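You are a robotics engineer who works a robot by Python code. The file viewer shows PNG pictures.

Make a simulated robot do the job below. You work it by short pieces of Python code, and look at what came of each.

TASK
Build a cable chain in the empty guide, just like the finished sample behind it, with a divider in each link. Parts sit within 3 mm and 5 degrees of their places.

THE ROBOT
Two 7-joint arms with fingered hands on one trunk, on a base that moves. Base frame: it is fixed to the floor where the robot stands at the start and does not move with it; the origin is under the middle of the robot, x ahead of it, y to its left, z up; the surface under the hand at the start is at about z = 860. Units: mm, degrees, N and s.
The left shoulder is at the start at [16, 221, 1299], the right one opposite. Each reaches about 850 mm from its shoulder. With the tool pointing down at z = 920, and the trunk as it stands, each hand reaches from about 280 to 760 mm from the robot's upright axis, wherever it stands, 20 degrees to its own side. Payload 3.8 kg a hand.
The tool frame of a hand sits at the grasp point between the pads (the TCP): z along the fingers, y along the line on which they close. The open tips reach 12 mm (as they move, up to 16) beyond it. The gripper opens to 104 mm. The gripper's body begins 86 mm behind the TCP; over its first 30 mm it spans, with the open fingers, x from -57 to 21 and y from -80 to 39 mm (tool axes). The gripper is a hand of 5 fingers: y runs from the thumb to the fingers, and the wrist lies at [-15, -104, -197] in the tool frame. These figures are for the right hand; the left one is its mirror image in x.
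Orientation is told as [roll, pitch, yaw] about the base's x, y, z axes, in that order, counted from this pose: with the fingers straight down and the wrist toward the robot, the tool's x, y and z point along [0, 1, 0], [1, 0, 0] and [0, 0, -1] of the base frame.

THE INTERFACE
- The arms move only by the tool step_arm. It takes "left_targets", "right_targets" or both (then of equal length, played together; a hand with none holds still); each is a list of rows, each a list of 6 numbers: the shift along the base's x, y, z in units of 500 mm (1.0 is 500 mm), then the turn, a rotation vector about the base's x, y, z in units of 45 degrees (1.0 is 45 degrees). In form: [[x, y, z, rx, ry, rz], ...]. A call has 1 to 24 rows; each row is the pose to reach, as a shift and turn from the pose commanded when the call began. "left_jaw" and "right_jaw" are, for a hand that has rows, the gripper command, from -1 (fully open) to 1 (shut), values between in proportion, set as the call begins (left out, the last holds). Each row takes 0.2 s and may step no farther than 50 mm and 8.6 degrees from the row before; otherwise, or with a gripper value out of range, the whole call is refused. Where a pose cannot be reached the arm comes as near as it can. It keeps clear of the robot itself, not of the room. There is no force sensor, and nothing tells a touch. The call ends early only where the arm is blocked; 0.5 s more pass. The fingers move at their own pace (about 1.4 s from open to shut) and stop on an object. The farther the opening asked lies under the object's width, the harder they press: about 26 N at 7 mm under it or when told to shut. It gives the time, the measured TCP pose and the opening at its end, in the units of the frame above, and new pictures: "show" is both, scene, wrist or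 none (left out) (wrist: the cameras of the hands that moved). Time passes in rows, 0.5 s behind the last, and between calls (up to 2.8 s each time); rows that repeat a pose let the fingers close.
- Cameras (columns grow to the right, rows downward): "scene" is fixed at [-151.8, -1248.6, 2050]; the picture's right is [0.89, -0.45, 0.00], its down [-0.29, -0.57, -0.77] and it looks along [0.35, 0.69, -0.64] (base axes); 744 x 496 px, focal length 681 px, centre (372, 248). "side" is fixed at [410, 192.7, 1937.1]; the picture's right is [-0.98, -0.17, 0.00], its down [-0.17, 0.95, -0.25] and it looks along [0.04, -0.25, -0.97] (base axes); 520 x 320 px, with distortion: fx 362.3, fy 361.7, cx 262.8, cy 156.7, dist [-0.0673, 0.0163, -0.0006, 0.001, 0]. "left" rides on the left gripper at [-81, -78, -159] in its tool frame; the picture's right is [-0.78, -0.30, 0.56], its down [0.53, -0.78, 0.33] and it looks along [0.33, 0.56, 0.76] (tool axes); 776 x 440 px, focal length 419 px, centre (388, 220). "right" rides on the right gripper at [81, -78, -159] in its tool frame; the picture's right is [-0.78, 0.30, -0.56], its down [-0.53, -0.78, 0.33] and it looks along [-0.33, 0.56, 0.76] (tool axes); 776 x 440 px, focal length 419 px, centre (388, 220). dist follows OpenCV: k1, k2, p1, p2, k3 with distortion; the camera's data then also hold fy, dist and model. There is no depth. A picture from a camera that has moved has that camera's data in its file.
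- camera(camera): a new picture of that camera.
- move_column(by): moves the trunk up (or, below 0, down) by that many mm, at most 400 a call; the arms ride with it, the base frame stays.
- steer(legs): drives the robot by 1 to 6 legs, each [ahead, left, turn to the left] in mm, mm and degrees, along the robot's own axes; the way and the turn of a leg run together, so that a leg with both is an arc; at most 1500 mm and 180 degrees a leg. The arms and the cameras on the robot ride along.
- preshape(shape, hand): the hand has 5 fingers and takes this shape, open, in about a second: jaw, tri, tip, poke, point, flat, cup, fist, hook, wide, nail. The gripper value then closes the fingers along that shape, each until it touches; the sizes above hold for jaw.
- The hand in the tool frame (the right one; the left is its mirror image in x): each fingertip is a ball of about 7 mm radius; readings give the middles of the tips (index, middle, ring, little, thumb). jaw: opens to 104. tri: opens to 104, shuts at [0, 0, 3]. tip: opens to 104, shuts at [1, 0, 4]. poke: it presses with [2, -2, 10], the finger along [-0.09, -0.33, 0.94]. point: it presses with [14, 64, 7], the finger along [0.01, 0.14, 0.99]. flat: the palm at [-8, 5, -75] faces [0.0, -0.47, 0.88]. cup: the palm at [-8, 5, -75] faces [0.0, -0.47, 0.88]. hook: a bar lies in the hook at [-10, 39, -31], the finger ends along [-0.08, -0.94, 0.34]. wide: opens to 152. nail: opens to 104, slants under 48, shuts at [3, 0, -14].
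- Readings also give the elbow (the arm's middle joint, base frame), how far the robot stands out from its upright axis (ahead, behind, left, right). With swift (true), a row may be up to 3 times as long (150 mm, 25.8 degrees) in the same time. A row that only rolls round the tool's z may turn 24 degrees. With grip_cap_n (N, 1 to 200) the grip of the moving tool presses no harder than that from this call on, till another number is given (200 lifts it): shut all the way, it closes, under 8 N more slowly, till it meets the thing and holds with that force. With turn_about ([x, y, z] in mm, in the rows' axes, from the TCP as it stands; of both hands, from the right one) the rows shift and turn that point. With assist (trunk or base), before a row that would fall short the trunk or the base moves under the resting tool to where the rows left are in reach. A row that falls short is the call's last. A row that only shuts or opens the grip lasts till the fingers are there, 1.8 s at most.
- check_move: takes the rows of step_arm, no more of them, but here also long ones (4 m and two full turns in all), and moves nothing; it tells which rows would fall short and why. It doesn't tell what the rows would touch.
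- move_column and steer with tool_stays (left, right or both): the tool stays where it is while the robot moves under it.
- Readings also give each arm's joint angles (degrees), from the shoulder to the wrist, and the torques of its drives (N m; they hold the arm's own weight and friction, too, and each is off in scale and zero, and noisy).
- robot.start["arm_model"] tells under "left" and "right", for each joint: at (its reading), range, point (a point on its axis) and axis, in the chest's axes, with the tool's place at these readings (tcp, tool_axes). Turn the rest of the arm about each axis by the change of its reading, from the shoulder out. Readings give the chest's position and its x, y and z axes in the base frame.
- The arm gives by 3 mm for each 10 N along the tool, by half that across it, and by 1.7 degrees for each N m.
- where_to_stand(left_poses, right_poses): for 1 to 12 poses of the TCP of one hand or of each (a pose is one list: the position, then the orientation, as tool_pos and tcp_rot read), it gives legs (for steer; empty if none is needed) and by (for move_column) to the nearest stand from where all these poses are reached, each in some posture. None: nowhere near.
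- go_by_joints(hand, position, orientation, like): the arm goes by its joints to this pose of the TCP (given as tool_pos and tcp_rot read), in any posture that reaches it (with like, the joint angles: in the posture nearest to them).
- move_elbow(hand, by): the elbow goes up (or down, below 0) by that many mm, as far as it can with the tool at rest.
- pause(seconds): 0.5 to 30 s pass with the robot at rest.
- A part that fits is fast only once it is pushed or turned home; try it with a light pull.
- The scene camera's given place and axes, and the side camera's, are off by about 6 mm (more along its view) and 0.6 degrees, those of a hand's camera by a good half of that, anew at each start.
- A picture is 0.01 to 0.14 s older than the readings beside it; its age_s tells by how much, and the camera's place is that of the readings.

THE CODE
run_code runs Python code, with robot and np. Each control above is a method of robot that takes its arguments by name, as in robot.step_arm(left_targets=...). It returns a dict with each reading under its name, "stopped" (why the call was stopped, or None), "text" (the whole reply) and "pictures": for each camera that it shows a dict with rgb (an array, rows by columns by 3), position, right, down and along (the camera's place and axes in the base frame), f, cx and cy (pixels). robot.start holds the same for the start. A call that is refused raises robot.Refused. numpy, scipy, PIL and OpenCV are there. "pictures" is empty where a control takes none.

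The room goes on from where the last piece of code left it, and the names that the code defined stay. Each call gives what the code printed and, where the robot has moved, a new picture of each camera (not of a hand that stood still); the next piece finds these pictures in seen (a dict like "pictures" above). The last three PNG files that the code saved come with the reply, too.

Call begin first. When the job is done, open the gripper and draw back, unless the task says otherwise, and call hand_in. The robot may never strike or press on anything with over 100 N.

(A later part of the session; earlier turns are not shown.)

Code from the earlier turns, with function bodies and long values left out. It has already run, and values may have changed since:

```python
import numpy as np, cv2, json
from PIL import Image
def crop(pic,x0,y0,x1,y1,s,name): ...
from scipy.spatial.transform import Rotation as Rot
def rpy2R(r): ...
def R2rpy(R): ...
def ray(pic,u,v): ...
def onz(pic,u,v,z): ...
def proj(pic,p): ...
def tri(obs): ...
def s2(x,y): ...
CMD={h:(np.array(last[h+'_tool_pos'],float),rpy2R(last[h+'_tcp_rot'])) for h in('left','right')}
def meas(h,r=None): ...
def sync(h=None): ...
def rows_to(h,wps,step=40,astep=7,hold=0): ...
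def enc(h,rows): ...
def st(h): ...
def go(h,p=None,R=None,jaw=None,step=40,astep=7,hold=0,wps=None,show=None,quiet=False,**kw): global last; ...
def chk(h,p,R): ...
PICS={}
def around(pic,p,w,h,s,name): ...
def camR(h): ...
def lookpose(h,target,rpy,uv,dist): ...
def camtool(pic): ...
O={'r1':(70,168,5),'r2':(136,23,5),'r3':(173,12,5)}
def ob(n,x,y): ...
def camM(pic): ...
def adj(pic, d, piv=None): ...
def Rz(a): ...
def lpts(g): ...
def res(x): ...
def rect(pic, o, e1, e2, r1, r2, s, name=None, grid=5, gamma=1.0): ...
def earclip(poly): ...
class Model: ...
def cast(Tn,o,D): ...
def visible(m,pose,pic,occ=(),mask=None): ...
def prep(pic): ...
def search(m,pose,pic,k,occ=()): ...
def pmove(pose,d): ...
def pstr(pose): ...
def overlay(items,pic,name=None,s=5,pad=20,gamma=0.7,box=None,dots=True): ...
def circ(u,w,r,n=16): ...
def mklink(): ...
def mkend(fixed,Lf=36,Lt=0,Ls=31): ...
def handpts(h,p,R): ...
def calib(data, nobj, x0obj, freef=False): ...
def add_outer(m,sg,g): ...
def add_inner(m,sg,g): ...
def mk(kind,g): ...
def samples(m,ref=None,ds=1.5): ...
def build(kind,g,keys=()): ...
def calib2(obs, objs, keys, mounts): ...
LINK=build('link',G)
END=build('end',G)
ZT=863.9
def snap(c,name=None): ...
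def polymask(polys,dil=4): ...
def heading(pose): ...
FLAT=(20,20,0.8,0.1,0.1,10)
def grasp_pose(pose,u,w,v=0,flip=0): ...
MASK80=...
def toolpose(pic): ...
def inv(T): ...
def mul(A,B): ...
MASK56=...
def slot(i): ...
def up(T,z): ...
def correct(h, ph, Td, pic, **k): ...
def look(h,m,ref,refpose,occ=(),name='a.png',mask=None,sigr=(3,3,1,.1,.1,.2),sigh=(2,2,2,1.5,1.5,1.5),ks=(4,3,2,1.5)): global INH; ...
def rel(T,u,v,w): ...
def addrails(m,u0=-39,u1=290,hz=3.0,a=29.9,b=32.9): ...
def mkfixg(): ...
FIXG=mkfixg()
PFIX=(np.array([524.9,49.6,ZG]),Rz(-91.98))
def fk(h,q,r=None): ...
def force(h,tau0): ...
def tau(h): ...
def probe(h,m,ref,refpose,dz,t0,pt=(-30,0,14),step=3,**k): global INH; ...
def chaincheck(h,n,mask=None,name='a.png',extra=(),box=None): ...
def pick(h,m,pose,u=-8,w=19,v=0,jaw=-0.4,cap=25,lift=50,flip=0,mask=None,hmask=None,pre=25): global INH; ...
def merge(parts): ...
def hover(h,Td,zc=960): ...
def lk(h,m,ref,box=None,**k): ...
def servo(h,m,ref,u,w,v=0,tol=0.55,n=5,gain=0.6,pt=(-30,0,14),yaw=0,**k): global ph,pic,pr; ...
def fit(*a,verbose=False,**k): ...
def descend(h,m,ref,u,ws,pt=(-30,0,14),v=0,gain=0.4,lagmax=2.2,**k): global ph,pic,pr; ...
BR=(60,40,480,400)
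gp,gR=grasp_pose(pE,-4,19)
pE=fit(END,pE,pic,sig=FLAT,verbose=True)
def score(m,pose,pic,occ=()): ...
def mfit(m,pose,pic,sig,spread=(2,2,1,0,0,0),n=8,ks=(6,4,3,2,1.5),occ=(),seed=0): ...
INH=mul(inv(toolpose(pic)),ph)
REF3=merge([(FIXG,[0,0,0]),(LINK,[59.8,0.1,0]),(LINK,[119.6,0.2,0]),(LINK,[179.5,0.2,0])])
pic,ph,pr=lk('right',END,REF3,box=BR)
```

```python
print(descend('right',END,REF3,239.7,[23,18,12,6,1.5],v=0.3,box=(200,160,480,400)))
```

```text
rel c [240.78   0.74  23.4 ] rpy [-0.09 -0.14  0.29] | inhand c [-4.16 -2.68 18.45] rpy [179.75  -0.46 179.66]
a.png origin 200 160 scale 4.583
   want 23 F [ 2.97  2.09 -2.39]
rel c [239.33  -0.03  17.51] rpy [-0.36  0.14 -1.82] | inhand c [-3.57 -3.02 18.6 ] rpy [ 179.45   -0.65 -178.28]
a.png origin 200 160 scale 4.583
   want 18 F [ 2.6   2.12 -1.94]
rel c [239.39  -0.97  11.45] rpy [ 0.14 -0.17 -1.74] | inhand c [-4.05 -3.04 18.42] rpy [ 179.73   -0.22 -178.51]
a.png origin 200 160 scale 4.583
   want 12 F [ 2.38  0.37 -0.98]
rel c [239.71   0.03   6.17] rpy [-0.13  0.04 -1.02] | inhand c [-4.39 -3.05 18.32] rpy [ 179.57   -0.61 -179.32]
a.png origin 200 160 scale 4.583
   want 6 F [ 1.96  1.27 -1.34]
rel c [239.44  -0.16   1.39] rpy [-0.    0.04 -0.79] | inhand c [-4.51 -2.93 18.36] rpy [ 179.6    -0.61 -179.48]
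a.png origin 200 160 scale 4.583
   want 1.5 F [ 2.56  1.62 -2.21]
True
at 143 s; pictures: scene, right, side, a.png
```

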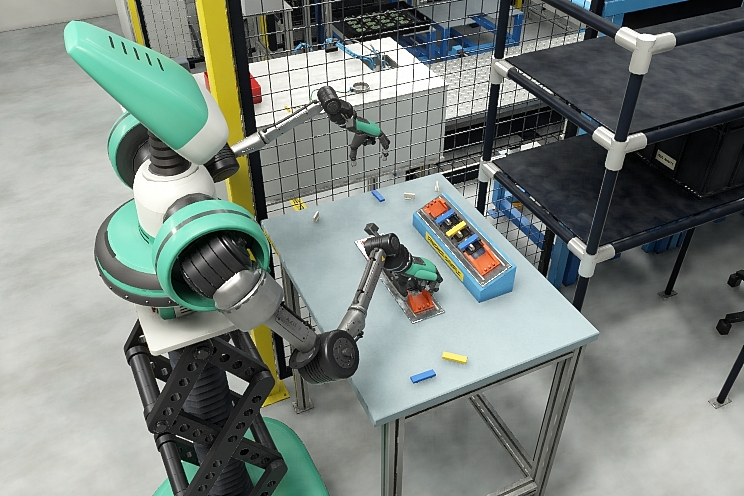

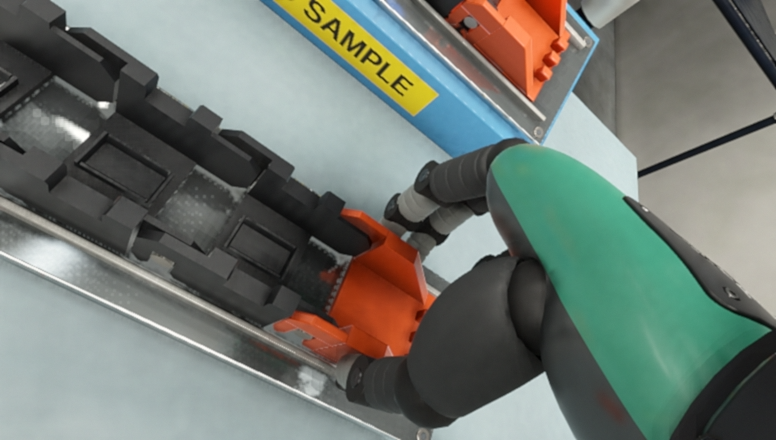

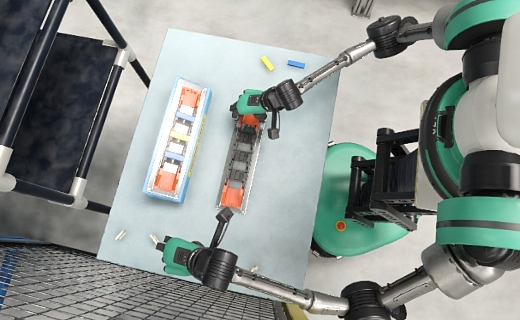

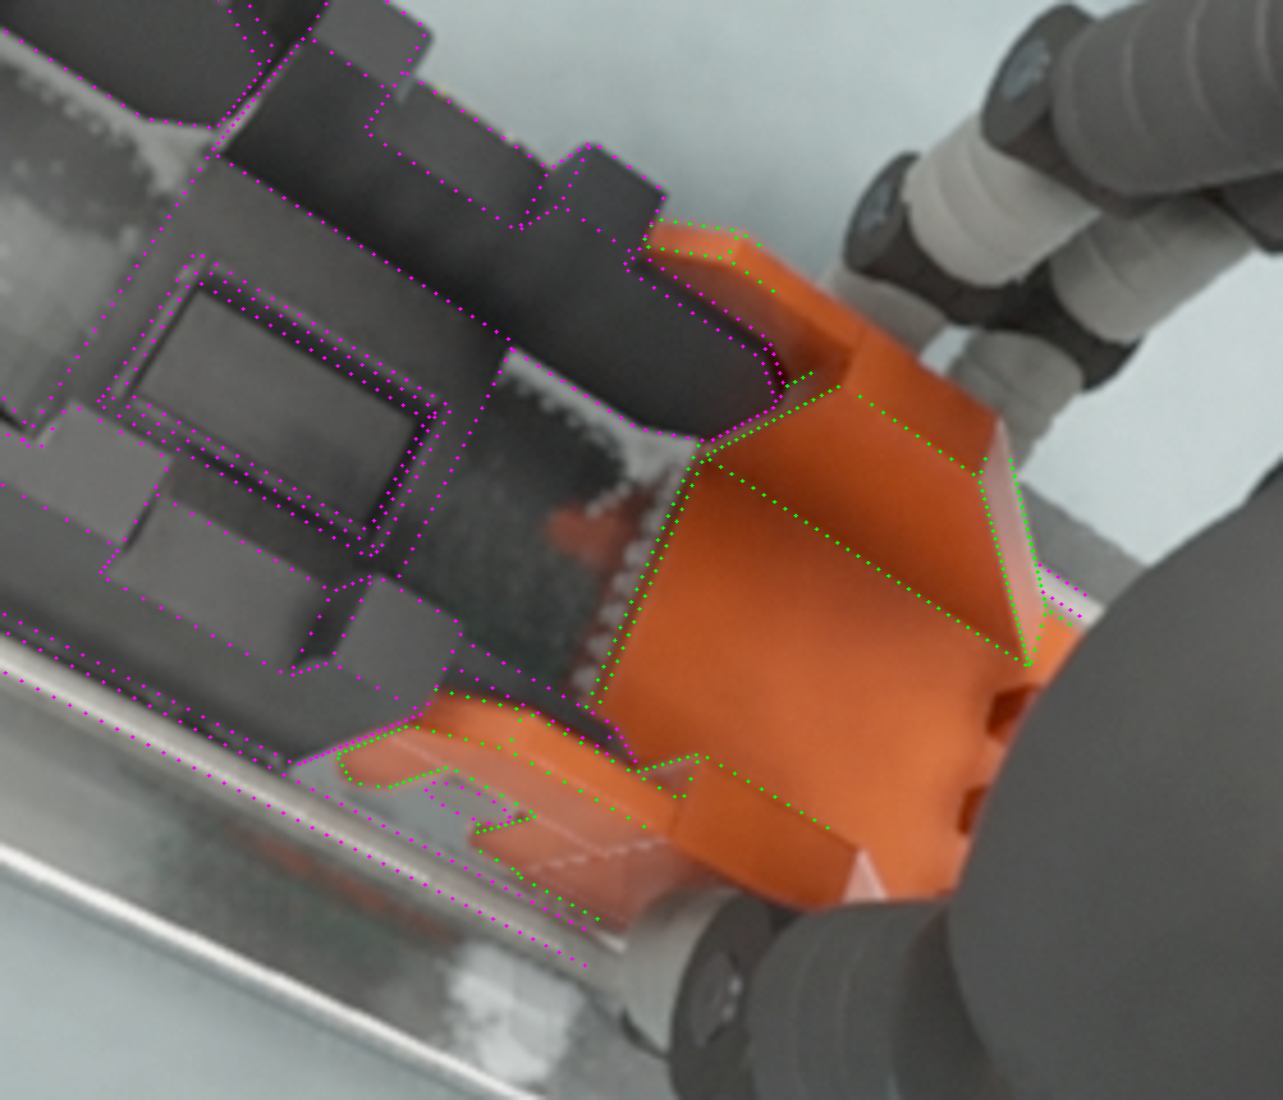

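```python
t0=tau('right')
pic,ph,pr=probe('right',END,REF3,PFIX,-2.5,t0)
pic,ph,pr=probe('right',END,REF3,PFIX,-7,t0)
pic,ph,pr=probe('right',END,REF3,PFIX,7,t0)
go('right',jaw=-0.4,hold=2)
go('right',CMD['right'][0]+[0,0,45],step=12)
go('right',[510,-200,990],[0,0,-3])
pic,pr,out=chaincheck('right',3,box=(0,40,420,380),extra=[(END,slot(4))])
```

```text
cmdz 888.6 F [ 0.39  0.5  -1.18] rel c [239.45   0.     0.58] rpy [ 0.01 -0.5  -0.76] pt [209.33   0.4   14.32] inh [-4.71 -2.93 18.21]
cmdz 881.6 F [  2.25   0.77 -12.65] rel c [239.52   0.4    0.08] rpy [ 0.02 -0.57 -0.51] pt [209.38   0.67  13.78] inh [-5.04 -3.12 17.7 ]
cmdz 888.6 F [-3.81 -2.   -0.5 ] rel c [239.47  -0.2    0.53] rpy [-0.16 -0.46 -0.4 ] pt [209.36   0.05  14.29] inh [-4.85 -3.17 17.98]
right pos [ 518.3 -184.4  887.9] rpy [-0.6 -0.3 -2.3] err [ 0.03  1.06 -0.67] w 73.2 q [31.3, 21.5, -48.8, 92.9, 7.4, -73.4, 50.9] elb [174.2, -420.6, 1067.5] t 147.1
right pos [ 519.4 -184.3  934.6] rpy [-0.6 -0.3 -2.3] err [1.13 1.16 1.03] w 73.2 q [34.2, 22.6, -47.7, 98.1, 10.5, -79.7, 49.8] elb [186.4, -423.4, 1074.1] t 148.3
right pos [ 511.  -199.7  989.6] rpy [ 0.2 -0.3 -2.9] err [ 1.   0.3 -0.4] w 73.2 q [35.9, 24.9, -43.5, 105.8, 14.8, -87.5, 48.1] elb [186.1, -437.1, 1085.2] t 149.2
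1 c [59.74  0.31  0.17] rpy [ 0.3  -0.23  0.33]
2 c [119.58   0.68  -0.77] rpy [-0.2  -0.44 -0.15]
3 c [179.68   0.87  -0.58] rpy [-0.17 -0.21 -0.2 ]
4 c [239.47   0.01   0.47] rpy [ 0.13 -0.12 -0.23]
a.png origin 0 40 scale 3.095
at 149 s; pictures: scene, right, side, a.png
```

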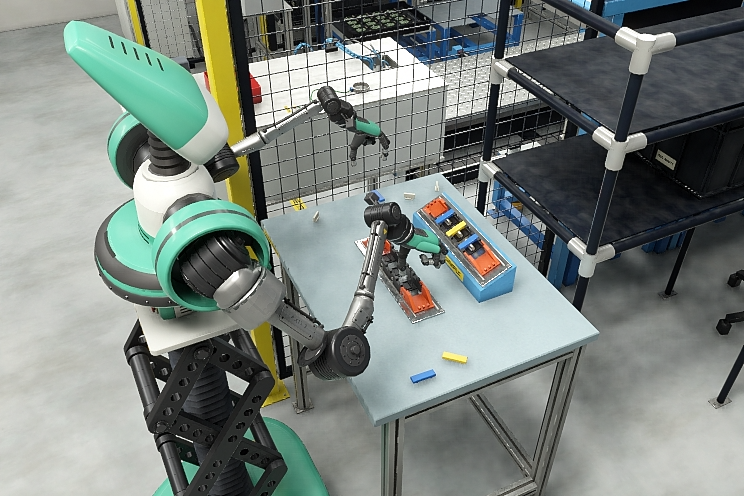

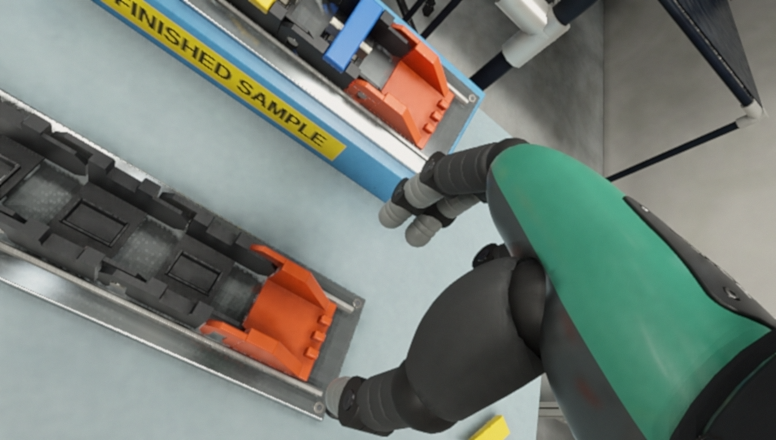

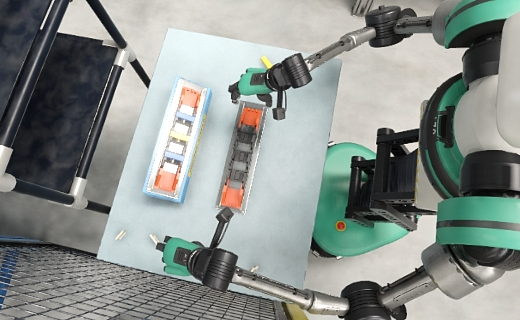

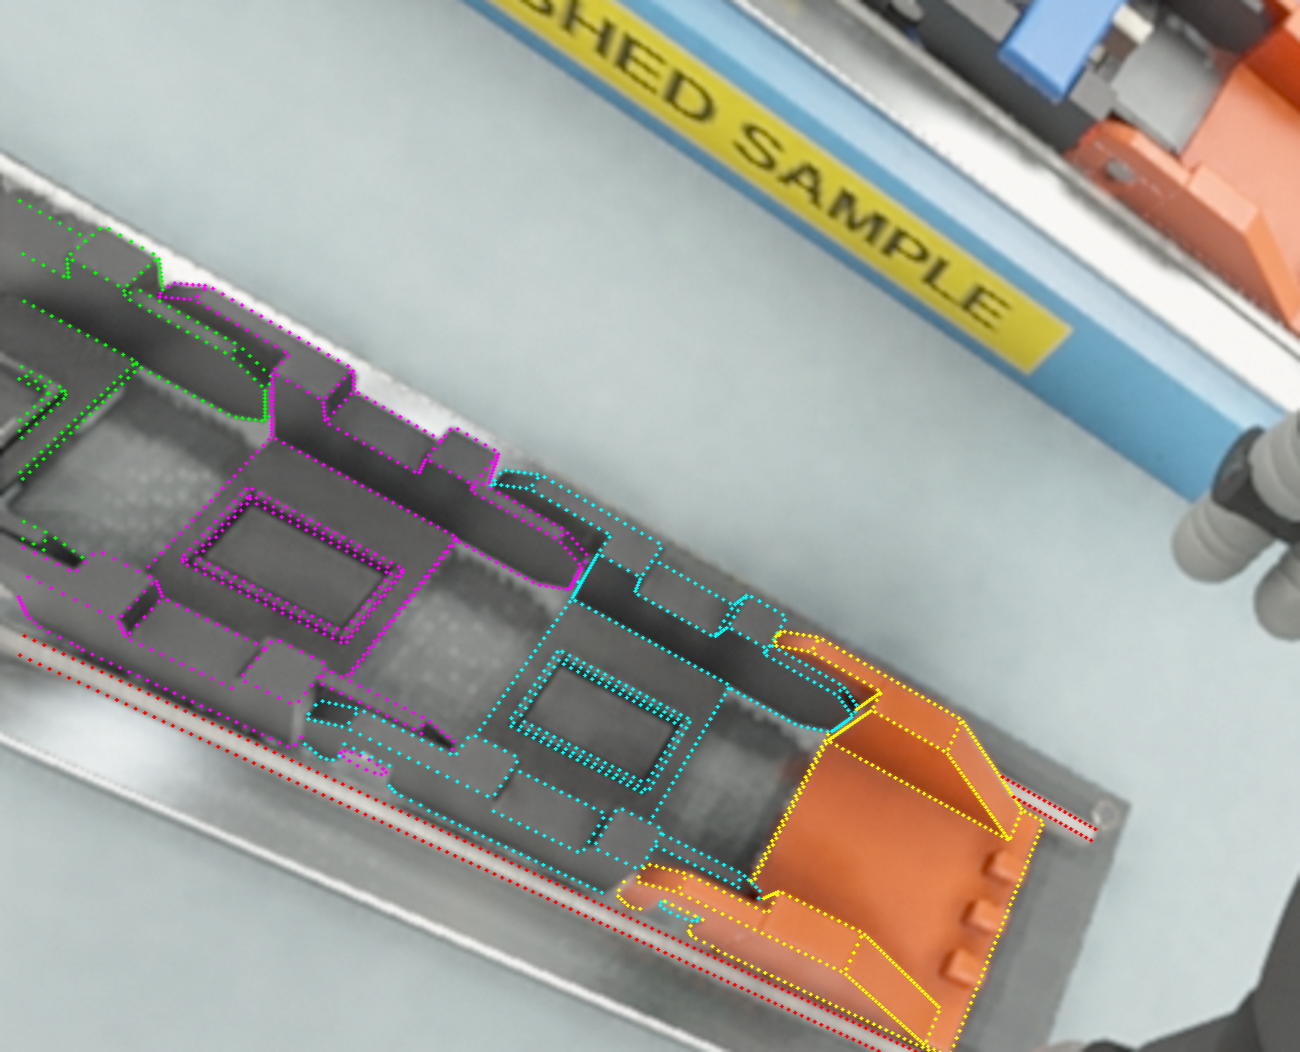

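```python
go('right',[470,-330,1010],[0,0,0])
go('left',[440,230,960],[0,0,-10])
go('left',[440,260,925],[0,0,-45])
a=snap('left','ld4');around(a,[429,247,872],140,120,8,'a.png')
around(PICS['h1'],[429,247,872],140,100,8,'b.png')
```

```text
right pos [ 468.2 -328.6 1009.8] rpy [ 0.3 -0.3  0. ] err [-1.8  1.4 -0.2] w 73.2 q [22.9, 48.5, -27.5, 120.7, 31.8, -80.2, 40.9] elb [115.3, -546.2, 1118.4] t 150.5
left pos [440.1 230.4 959.9] rpy [  0.2   0.  -10.3] err [ 0.1  0.4 -0.1] w 74.8 q [-5.5, 47.3, 5.0, 114.8, 45.9, -66.6, 5.1] elb [22.2, 324.8, 1099.5] t 152.1
left pos [440.5 259.3 923.9] rpy [  0.3  -0.3 -45.5] err [ 0.5 -0.7 -1.1] w 74.8 q [1.6, 52.0, 0.7, 94.6, 78.4, -66.5, -47.0] elb [46.9, 339.2, 1118.6] t 153.4
a.png origin 402 231 scale 8
b.png origin 491 349 scale 8
at 153 s; pictures: scene, right, left, side, a.png, b.png
```

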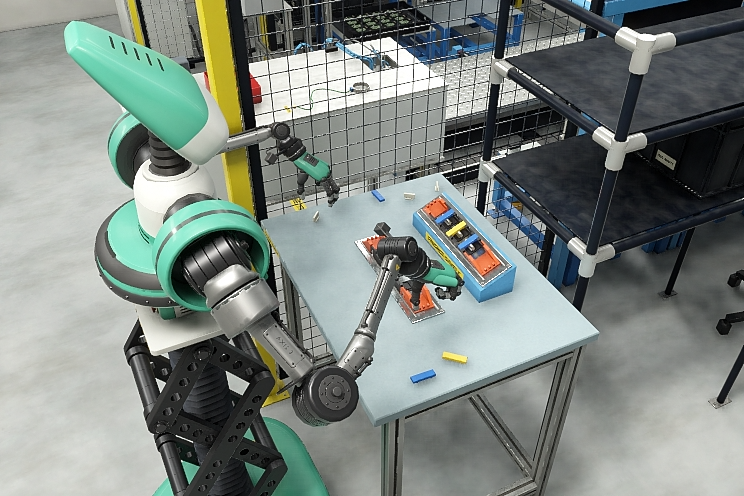

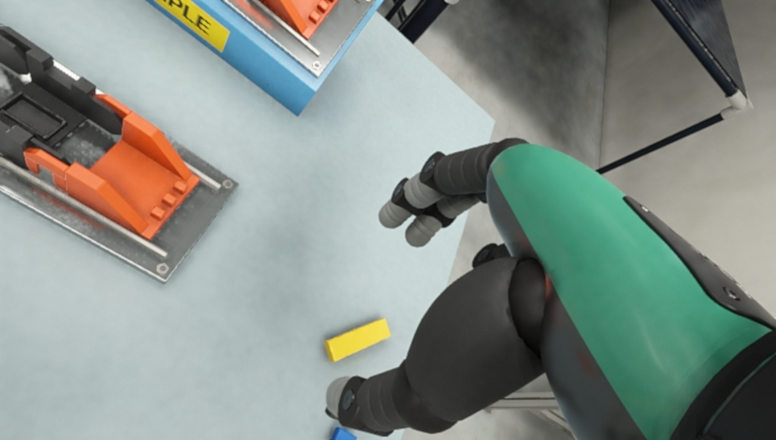

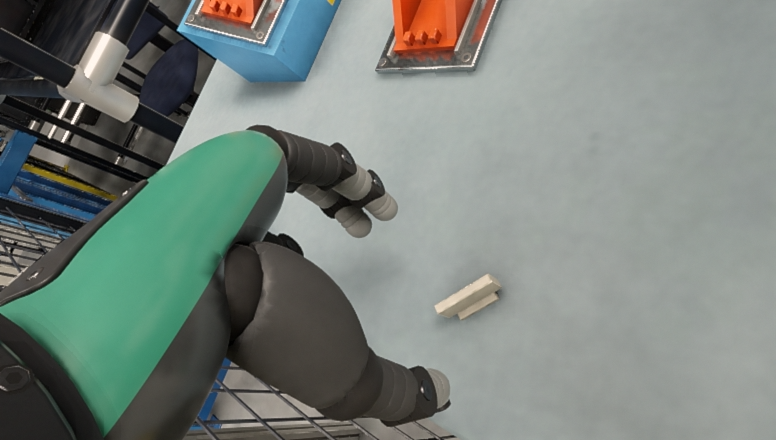

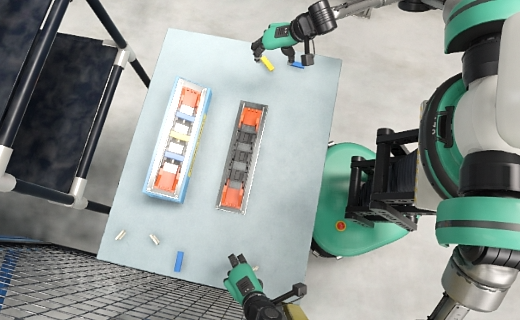

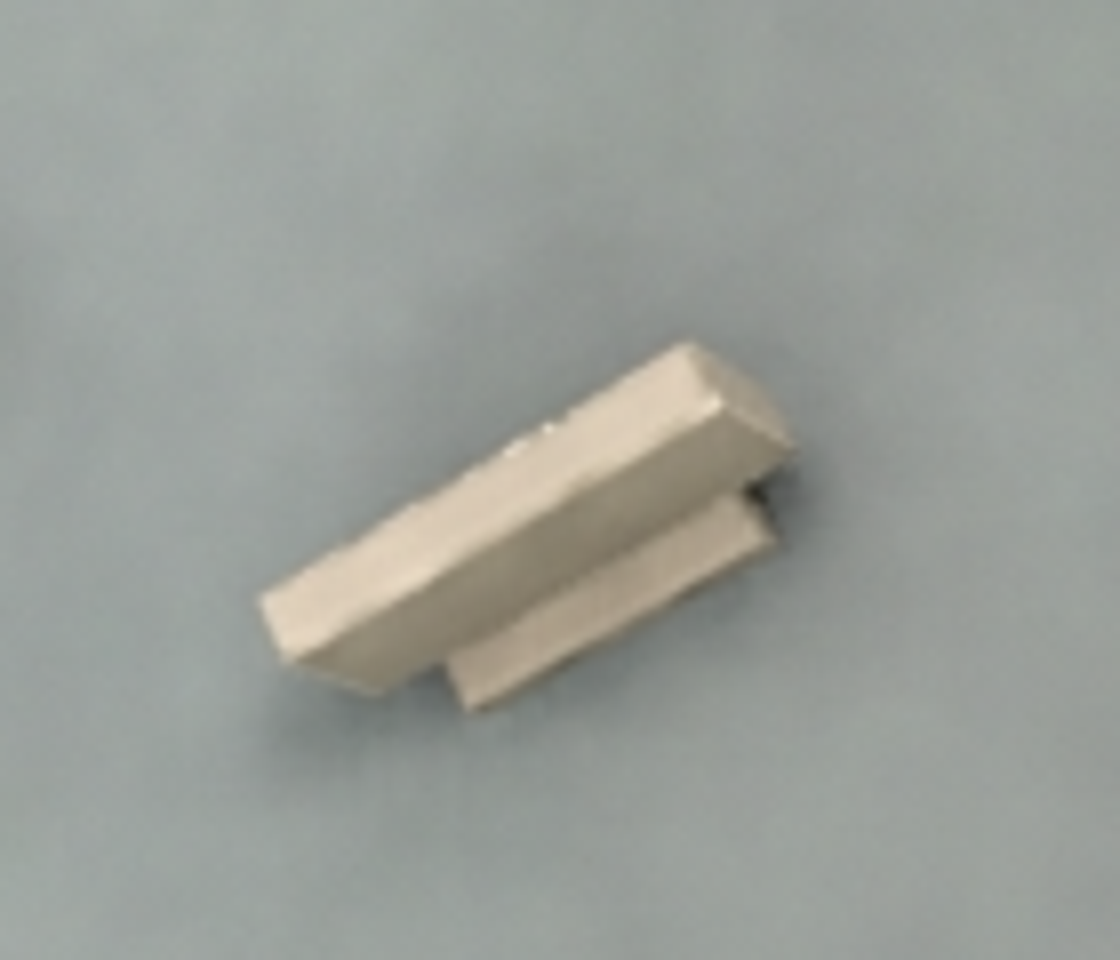

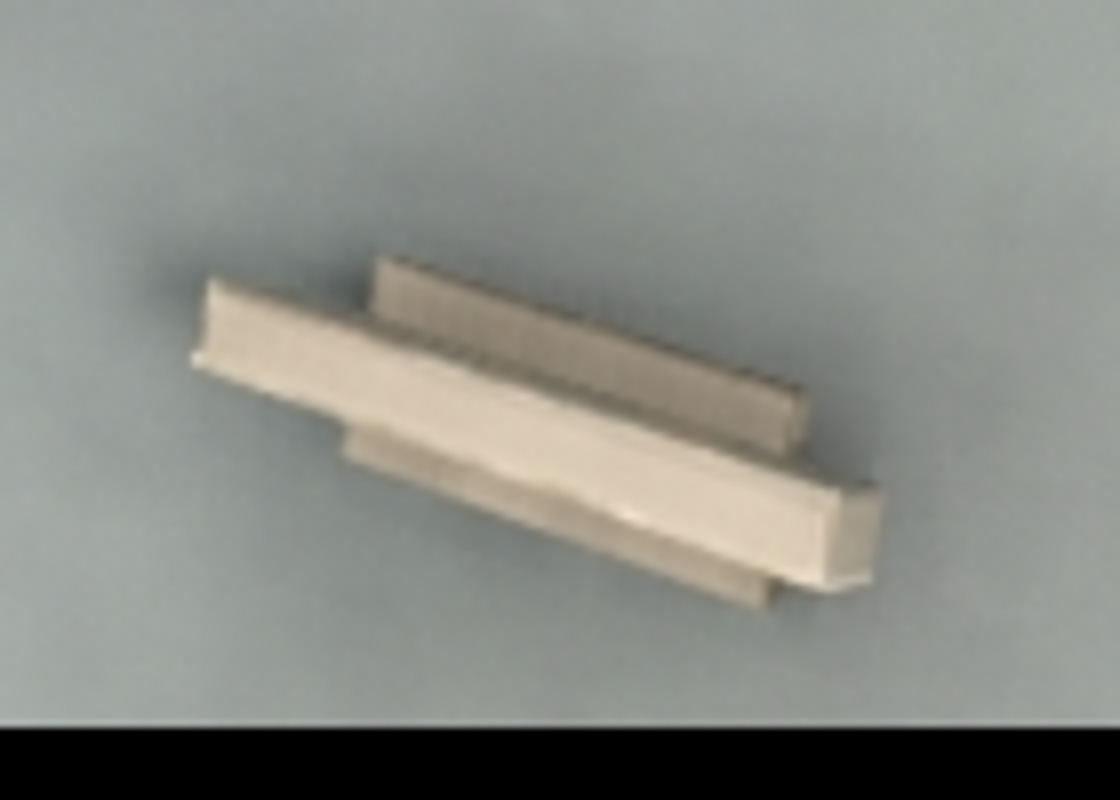

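```python
go('left',[450,215,950],[0,0,0])
O.update(ld3=(392,300,7),h1=(491,349,8),ld4=(402,231,8))
dp={'Lu':[('ld3',338,313),('h1',213,278),('ld4',258,600)],'Ld':[('ld3',325,376),('h1',193,360),('ld4',288,662)],
'Ru':[('ld3',728,392),('h1',838,492),('ld4',688,341)],'Rd':[('ld3',720,456),('h1',826,588),('ld4',722,402)],
'fLd':[('ld3',455,441),('h1',343,458),('ld4',468,711)],'fRd':[('ld3',730,498),('h1',764,607),('ld4',772,540)],
'wRd':[('ld3',783,468),('h1',870,582),('ld4',797,447)]}
Xd={k:tri([ob(*o) for o in v]) for k,v in dp.items()}
c=np.mean([Xd[k][0] for k in('Lu','Ld','Ru','Rd')],0);e=Xd['Lu'][0]+Xd['Ld'][0]-Xd['Ru'][0]-Xd['Rd'][0];hd=np.degrees(np.arctan2(e[1],e[0]));c[2]=ZT
print(c,hd)
for k in Xd: print(k,Rz(hd).T@(Xd[k][0]-c),Xd[k][1])
```

```text
left pos [450.2 215.2 950.2] rpy [ 0.  -0.2 -0.2] err [0.2 0.2 0.2] w 74.8 q [-2.7, 44.1, -0.1, 115.7, 34.2, -68.9, 18.8] elb [32.3, 312.4, 1085.5] t 155.3
[429.48 249.6  863.9 ] 45.802147463829535
Lu [17.16 -2.47 16.08] [array([0.2, 0.6]), array([-2. , -0.8]), array([ 1.1, -1. ])]
Ld [17.07  2.47 16.47] [array([0.5, 0.3]), array([-1.7, -0.3]), array([ 0.6, -0.7])]
Ru [-17.02  -2.38  16.47] [array([0.5, 0.5]), array([-2.3, -0.7]), array([ 0.9, -1. ])]
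Rd [-17.21   2.38  16.87] [array([0.6, 0.7]), array([-2.5, -0.8]), array([ 0.8, -1.1])]
fLd [12.03  6.09  1.44] [array([0.3, 0.9]), array([-1.8, -1.1]), array([ 0.9, -1. ])]
fRd [-11.88   5.88   0.22] [array([0.2, 1. ]), array([-1.6, -1.2]), array([ 0.7, -0.9])]
wRd [-17.24   2.51   3.68] [array([0.3, 0.7]), array([-2.2, -0.9]), array([ 0.9, -1. ])]
at 155 s; pictures: scene, left, side
```

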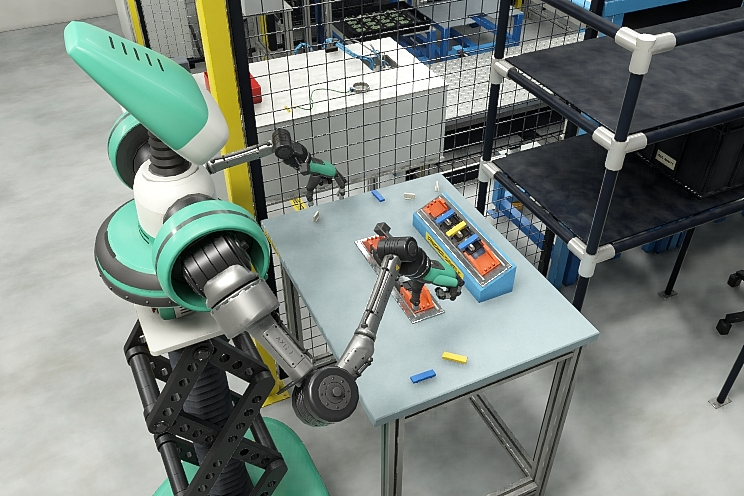

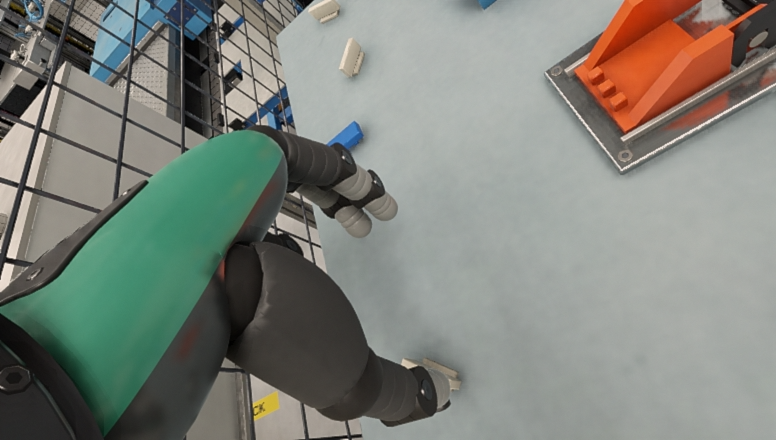

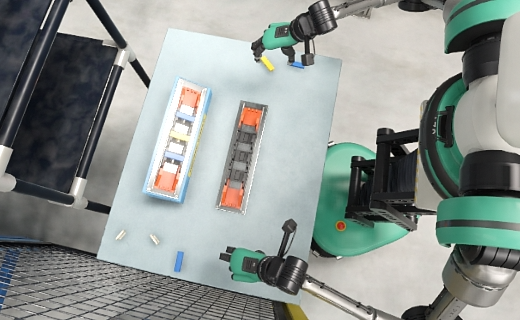

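```python
def mkdiv(g):
    m=Model();m.box(-g['fl'],g['fl'],-g['fw'],g['fw'],0,g['fh'])
    m.ext([(-g['fl'],g['fh']),(g['fl'],g['fh']),(g['fl'],g['wb']),(g['L'],g['wb']),(g['L'],g['H']),(-g['L'],g['H']),(-g['L'],g['wb']),(-g['fl'],g['wb'])],-g['t'],g['t'])
    return m.done(1.0)
GD=dict(fl=12,fw=6,fh=2.5,wb=5,L=17,H=18,t=2.5)
DIV=mkdiv(GD)
pD3=(c,Rz(hd));ims=[]
for n in('ld3','h1','ld4'):
    PICS[n].pop('mask',None)
    p=fit(DIV,pD3,PICS[n],sig=(5,5,3,.1,.1,3),ks=(4,3,2,1.5),verbose=True);u,v=proj(PICS[n],c+[0,0,8]).astype(int);ims.append(overlay([(DIV,p)],PICS[n],s=8,box=(u-55,v-30,u+55,v+30)))
Image.fromarray(np.vstack(ims)).save('a.png')
last=robot.preshape(shape='tip',hand='left');print(last['left_fingertips'])
go('left',jaw=0.35,hold=3);print(last['left_fingertips'])
for i in(1,2,3): print(chk('left',slot(i)[0]+[0,0,19],[0,0,-92]).split('\n')[0])
print(chk('left',c+[0,0,16],[0,0,46]).split('\n')[0])
print(chk('left',[724,220,880],[0,0,-40]).split('\n')[0])
print(chk('left',[826,226,880],[0,0,54]).split('\n')[0])
print(chk('left',[826,226,880],[0,0,-36]).split('\n')[0])
```

```text
fit c [429.64 249.43 863.16] rpy [ 0.   -0.   45.87] n 181 inl 0.87 sd [0.48 0.51 1.62 0.07 0.07 0.41]
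fit c [428.74 249.12 862.83] rpy [ 0.   -0.   46.01] n 150 inl 0.73 sd [0.19 0.36 1.51 0.07 0.07 0.44]
fit c [429.73 250.41 862.72] rpy [-0.01 -0.   45.66] n 223 inl 0.73 sd [0.66 0.16 1.36 0.07 0.07 0.47]
[[-0.7, 58.2, 1.8], [9.1, -4.4, -42.3], [25.2, -6.8, -56.3], [36.7, -8.3, -62.2], [-0.1, -59.1, 1.7]]
left pos [450.  215.4 949.9] rpy [ 0.   0.  -0.4] err [ 0.   0.4 -0.1] w 33.6 q [-2.6, 44.1, -0.2, 115.6, 34.4, -68.9, 18.6] elb [32.3, 312.4, 1085.5] t 158.3
[[-0.7, 23.6, 4.2], [9.9, -3.6, -47.4], [25.4, -7.3, -54.9], [36.1, -7.5, -62.4], [-0.1, -24.5, 3.0]]
every row is in reach
every row is in reach
every row is in reach
every row is in reach
left hand would fall short: row 1 (row 1: the arm is stretched; short by 67.0 mm and 10.0 degrees; the last pose is in reach with the trunk moved by -200.0 mm; with assist the robot looks for a place from which the rows are in reach)
left hand would fall short: row 1 (row 1: the arm is stretched; short by 131.0 mm and 19.0 degrees; no clear posture reaches the last pose from here; it does with the base 100.0 mm ahead and 0.0 to the left and the trunk moved by -300.0; with assist the robot looks for a place from which the rows are in reach)
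left hand would fall short: row 1 (row 1: the arm is stretched; short by 153.0 mm and 15.0 degrees; no clear posture reaches the last pose from here; it does with the base 100.0 mm ahead and 0.0 to the left and the trunk moved by -300.0; with assist the robot looks for a place from which the rows are in reach)
at 158 s; pictures: scene, left, side, a.png
```

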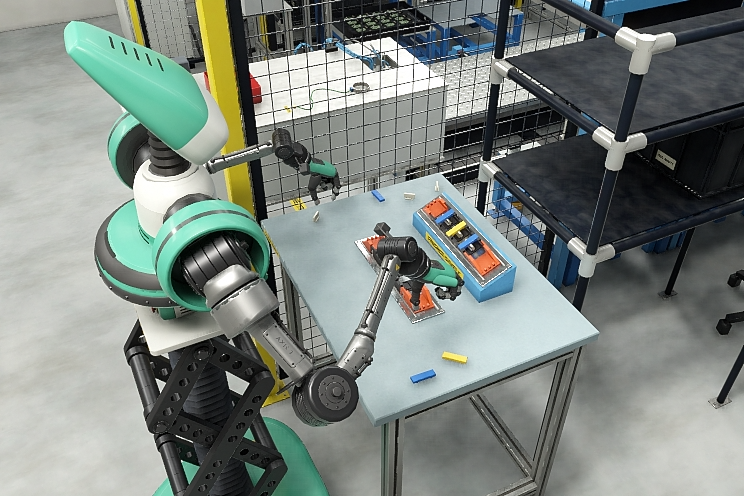

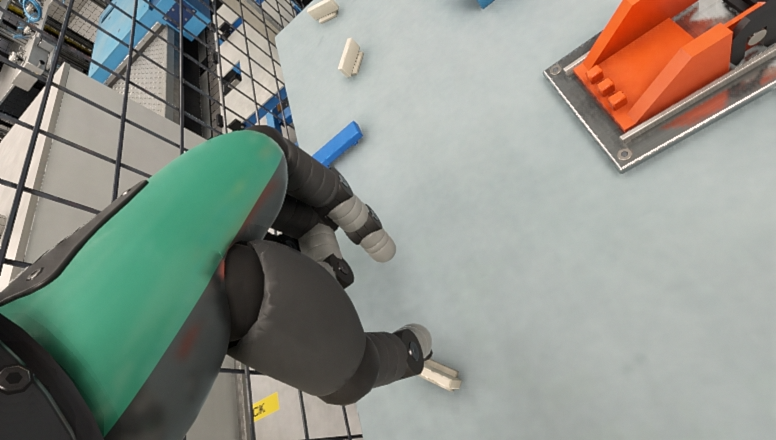

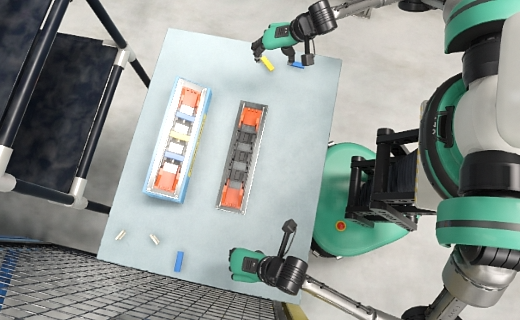

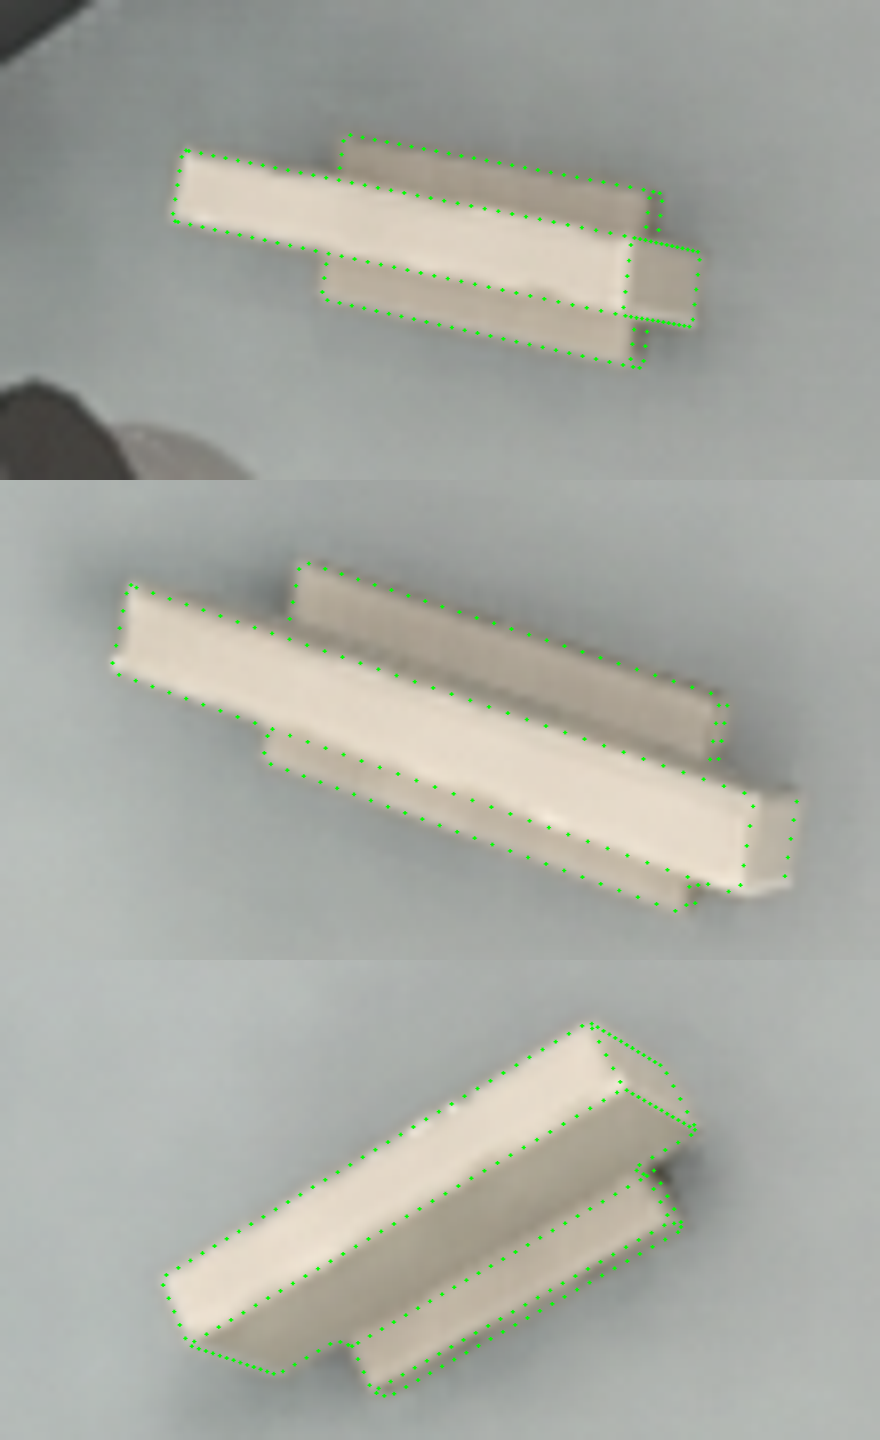

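```python
def tipover(pic,tips,name,box,s=6,r=7,extra=None):
    x0,y0,x1,y1=box
    im=overlay(extra,pic,None,s=s,box=box) if extra else np.array(Image.fromarray(pic['rgb']).crop(box).resize((int((x1-x0)*s),int((y1-y0)*s)),Image.BICUBIC))
    s=im.shape[1]/(x1-x0)
    for t in tips:
        p=pic['pt']+pic['Rt']@np.array(t,float);d=p-pic['position'];d/=np.linalg.norm(d);a=np.cross(d,[0,0,1]);a/=np.linalg.norm(a);b=np.cross(d,a)
        for th in np.arange(0,6.28,0.15):
            u,v=proj(pic,p+r*(a*np.cos(th)+b*np.sin(th)));cv2.circle(im,(int((u-x0)*s),int((v-y0)*s)),1,(255,0,0),-1)
    Image.fromarray(im).save(name);print(name,'origin',x0,y0,'scale',s)
pic=snap('left');tipover(pic,[[-0.5,23.6,4.0],[0,-24.5,2.8]],'a.png',(330,200,470,390))
pD3=(np.array([429.7,249.8,ZT]),Rz(45.8))
gR=rpy2R([0,0,45.8]);gp=pD3[0]+[0,0,15.5]
go('left',gp+[0,0,60],gR,jaw=0.0)
```

```text
a.png origin 330 200 scale 6.0
left pos [429.1 250.6 938.7] rpy [ 0.1  0.3 45.8] err [-0.6  0.8 -0.7] w 50.4 q [-0.5, 31.1, -2.0, 117.1, 1.4, -90.9, 55.8] elb [39.3, 257.4, 1045.5] t 160.1
at 160 s; pictures: scene, left, side, a.png
```

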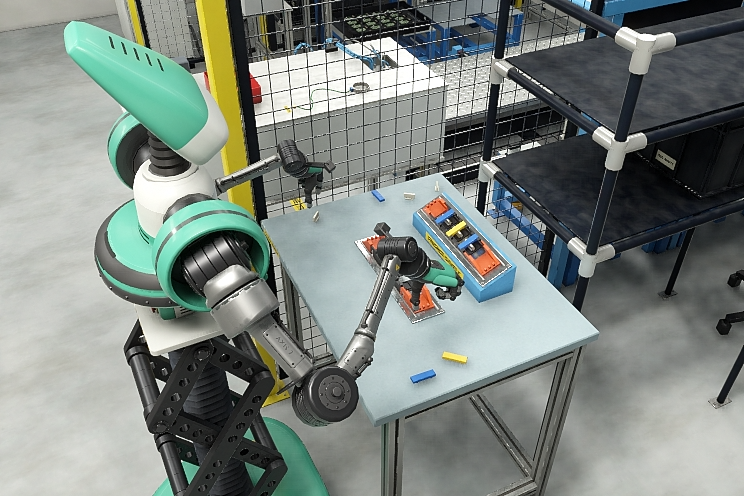

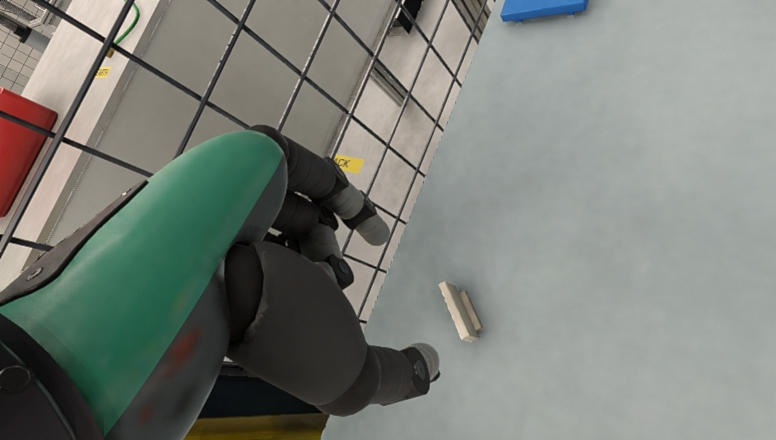

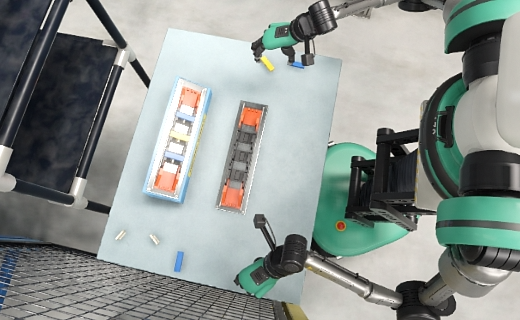

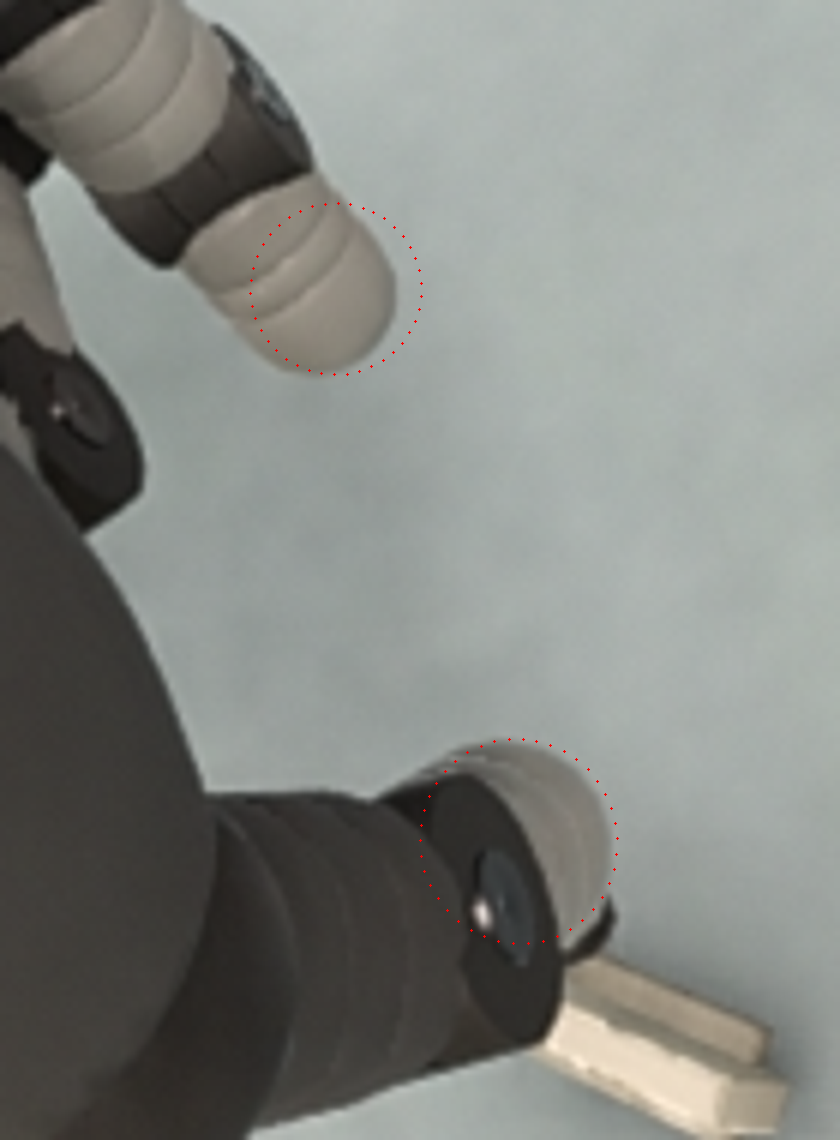

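```python
MASKT={'left':polymask([[(0,300),(250,125),(340,165),(398,235),(385,262),(362,255),(335,225),(355,275),(345,292),(365,332),(415,323),(435,335),(440,380),(375,400),(330,420),(300,440),(0,440)]],2)}
MASKT['right']=MASKT['left'][:,::-1].copy()
def align_to(h,m,pose,want,mask,tol=0.5,n=4,gain=0.7,sig=(3,3,0.3,.1,.1,3),zfix=True,name='a.png'):
    # move the tool so that the resting part has the pose `want` in the tool frame (x, y and yaw only)
    for i in range(n):
        pic=snap(h);pic['mask']=mask;p=fit(m,pose,pic,sig=sig,ks=(5,4,3,2,1.5));Tt=toolpose(pic)
        Td=mul(p,inv(want));e=Td[0]-Tt[0];rv=Rot.from_matrix(Td[1]@Tt[1].T).as_rotvec(degrees=True)
        print('part',pstr(p),'score %.2f'%score(m,p,pic),'e(tool)',Tt[1].T@e,rv)
        if (max(abs(e[0]),abs(e[1]))<tol and abs(rv[2])<0.8 and abs(e[2])<1.3) or i==n-1: break
        go(h,CMD[h][0]+e*[gain,gain,0.8],Rz(rv[2]*0.9)@CMD[h][1],step=5,quiet=True)
    if name: overlay([(m,p)],pic,name,pad=45)
    return p,pic
RD=np.array([[0,1,0],[1,0,0],[0,0,-1.]])  # part's long axis along the tool's y
go('left',gp+[0,0,22]-gR@[1.2,0,0],gR,step=15)
p,pic=align_to('left',DIV,pD3,(np.array([1.2,-0.4,15.5+22]),RD),MASKT['left'])
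```

```text
left pos [428.8 248.3 900.5] rpy [ 0.3  0.3 45.6] err [-1.76 -0.66 -0.9 ] w 50.4 q [-2.4, 30.5, -4.1, 112.9, -0.7, -85.0, 58.0] elb [31.0, 254.3, 1042.5] t 161.3
part c [429.96 250.   863.9 ] rpy [-0.   0.  46.4] score 0.31 e(tool) [-0.76  1.18  0.37] [ 0.07 -0.4   0.84]
part c [428.86 249.67 863.9 ] rpy [-0.   -0.   46.32] score 0.32 e(tool) [ 0.14  0.02 -0.79] [-0.04 -0.39 -0.05]
a.png origin 354 221 scale 5
at 162 s; pictures: scene, left, side, a.png
```

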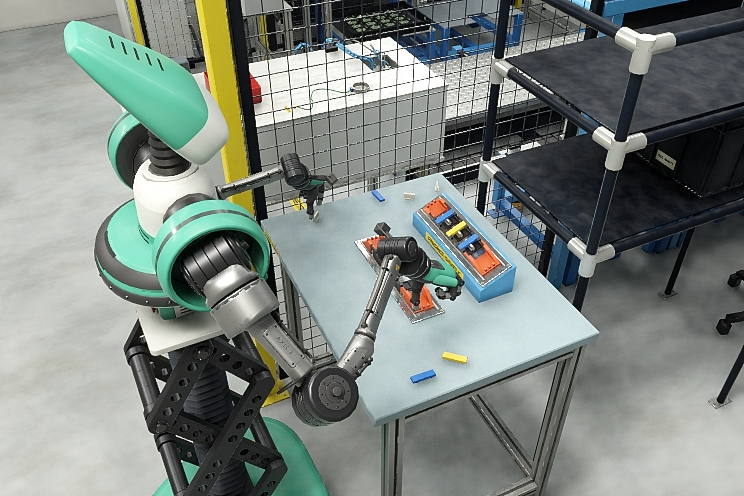

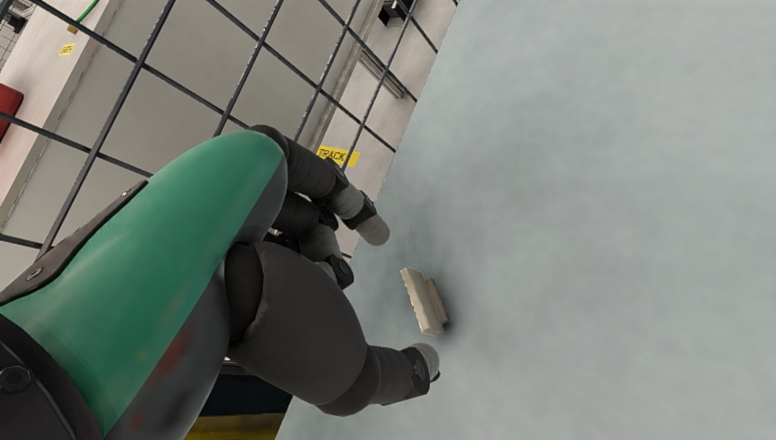

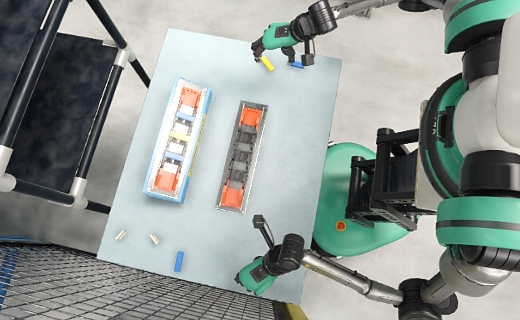

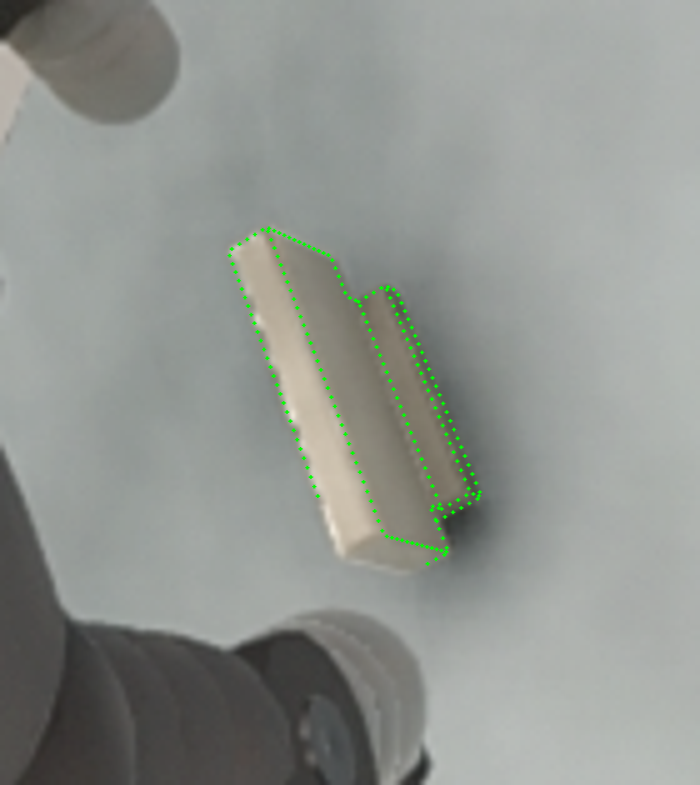

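```python
go('left',CMD['left'][0]+[0,0,-21.3],step=8)
go('left',jaw=0.17,hold=2)
p,pic=align_to('left',DIV,p,(np.array([1.2,-0.4,15.5]),RD),MASKT['left'],name=None)
tipover(pic,[[1.3,28,4.0],[1.3,-29,2.8]],'a.png',(330,200,470,390),extra=[(DIV,p)])
```

```text
left pos [431.4 249.1 878.8] rpy [ 0.4  0.3 46.3] err [-0.12 -0.08 -1.  ] w 50.4 q [-2.5, 29.3, -5.2, 109.6, -2.5, -82.1, 59.4] elb [29.4, 251.0, 1041.5] t 163.0
left pos [431.5 249.1 878.9] rpy [ 0.4  0.3 46.3] err [-0.02 -0.08 -0.9 ] w 43.5 q [-2.5, 29.3, -5.2, 109.6, -2.5, -82.1, 59.4] elb [29.4, 251.0, 1041.5] t 163.9
part c [430.12 251.36 863.91] rpy [-0.   -0.   46.24] score 0.25 e(tool) [-0.01  0.52 -0.23] [ 0.02 -0.44 -0.06]
a.png origin 330 200 scale 5.785714285714286
at 164 s; pictures: scene, left, side, a.png
```

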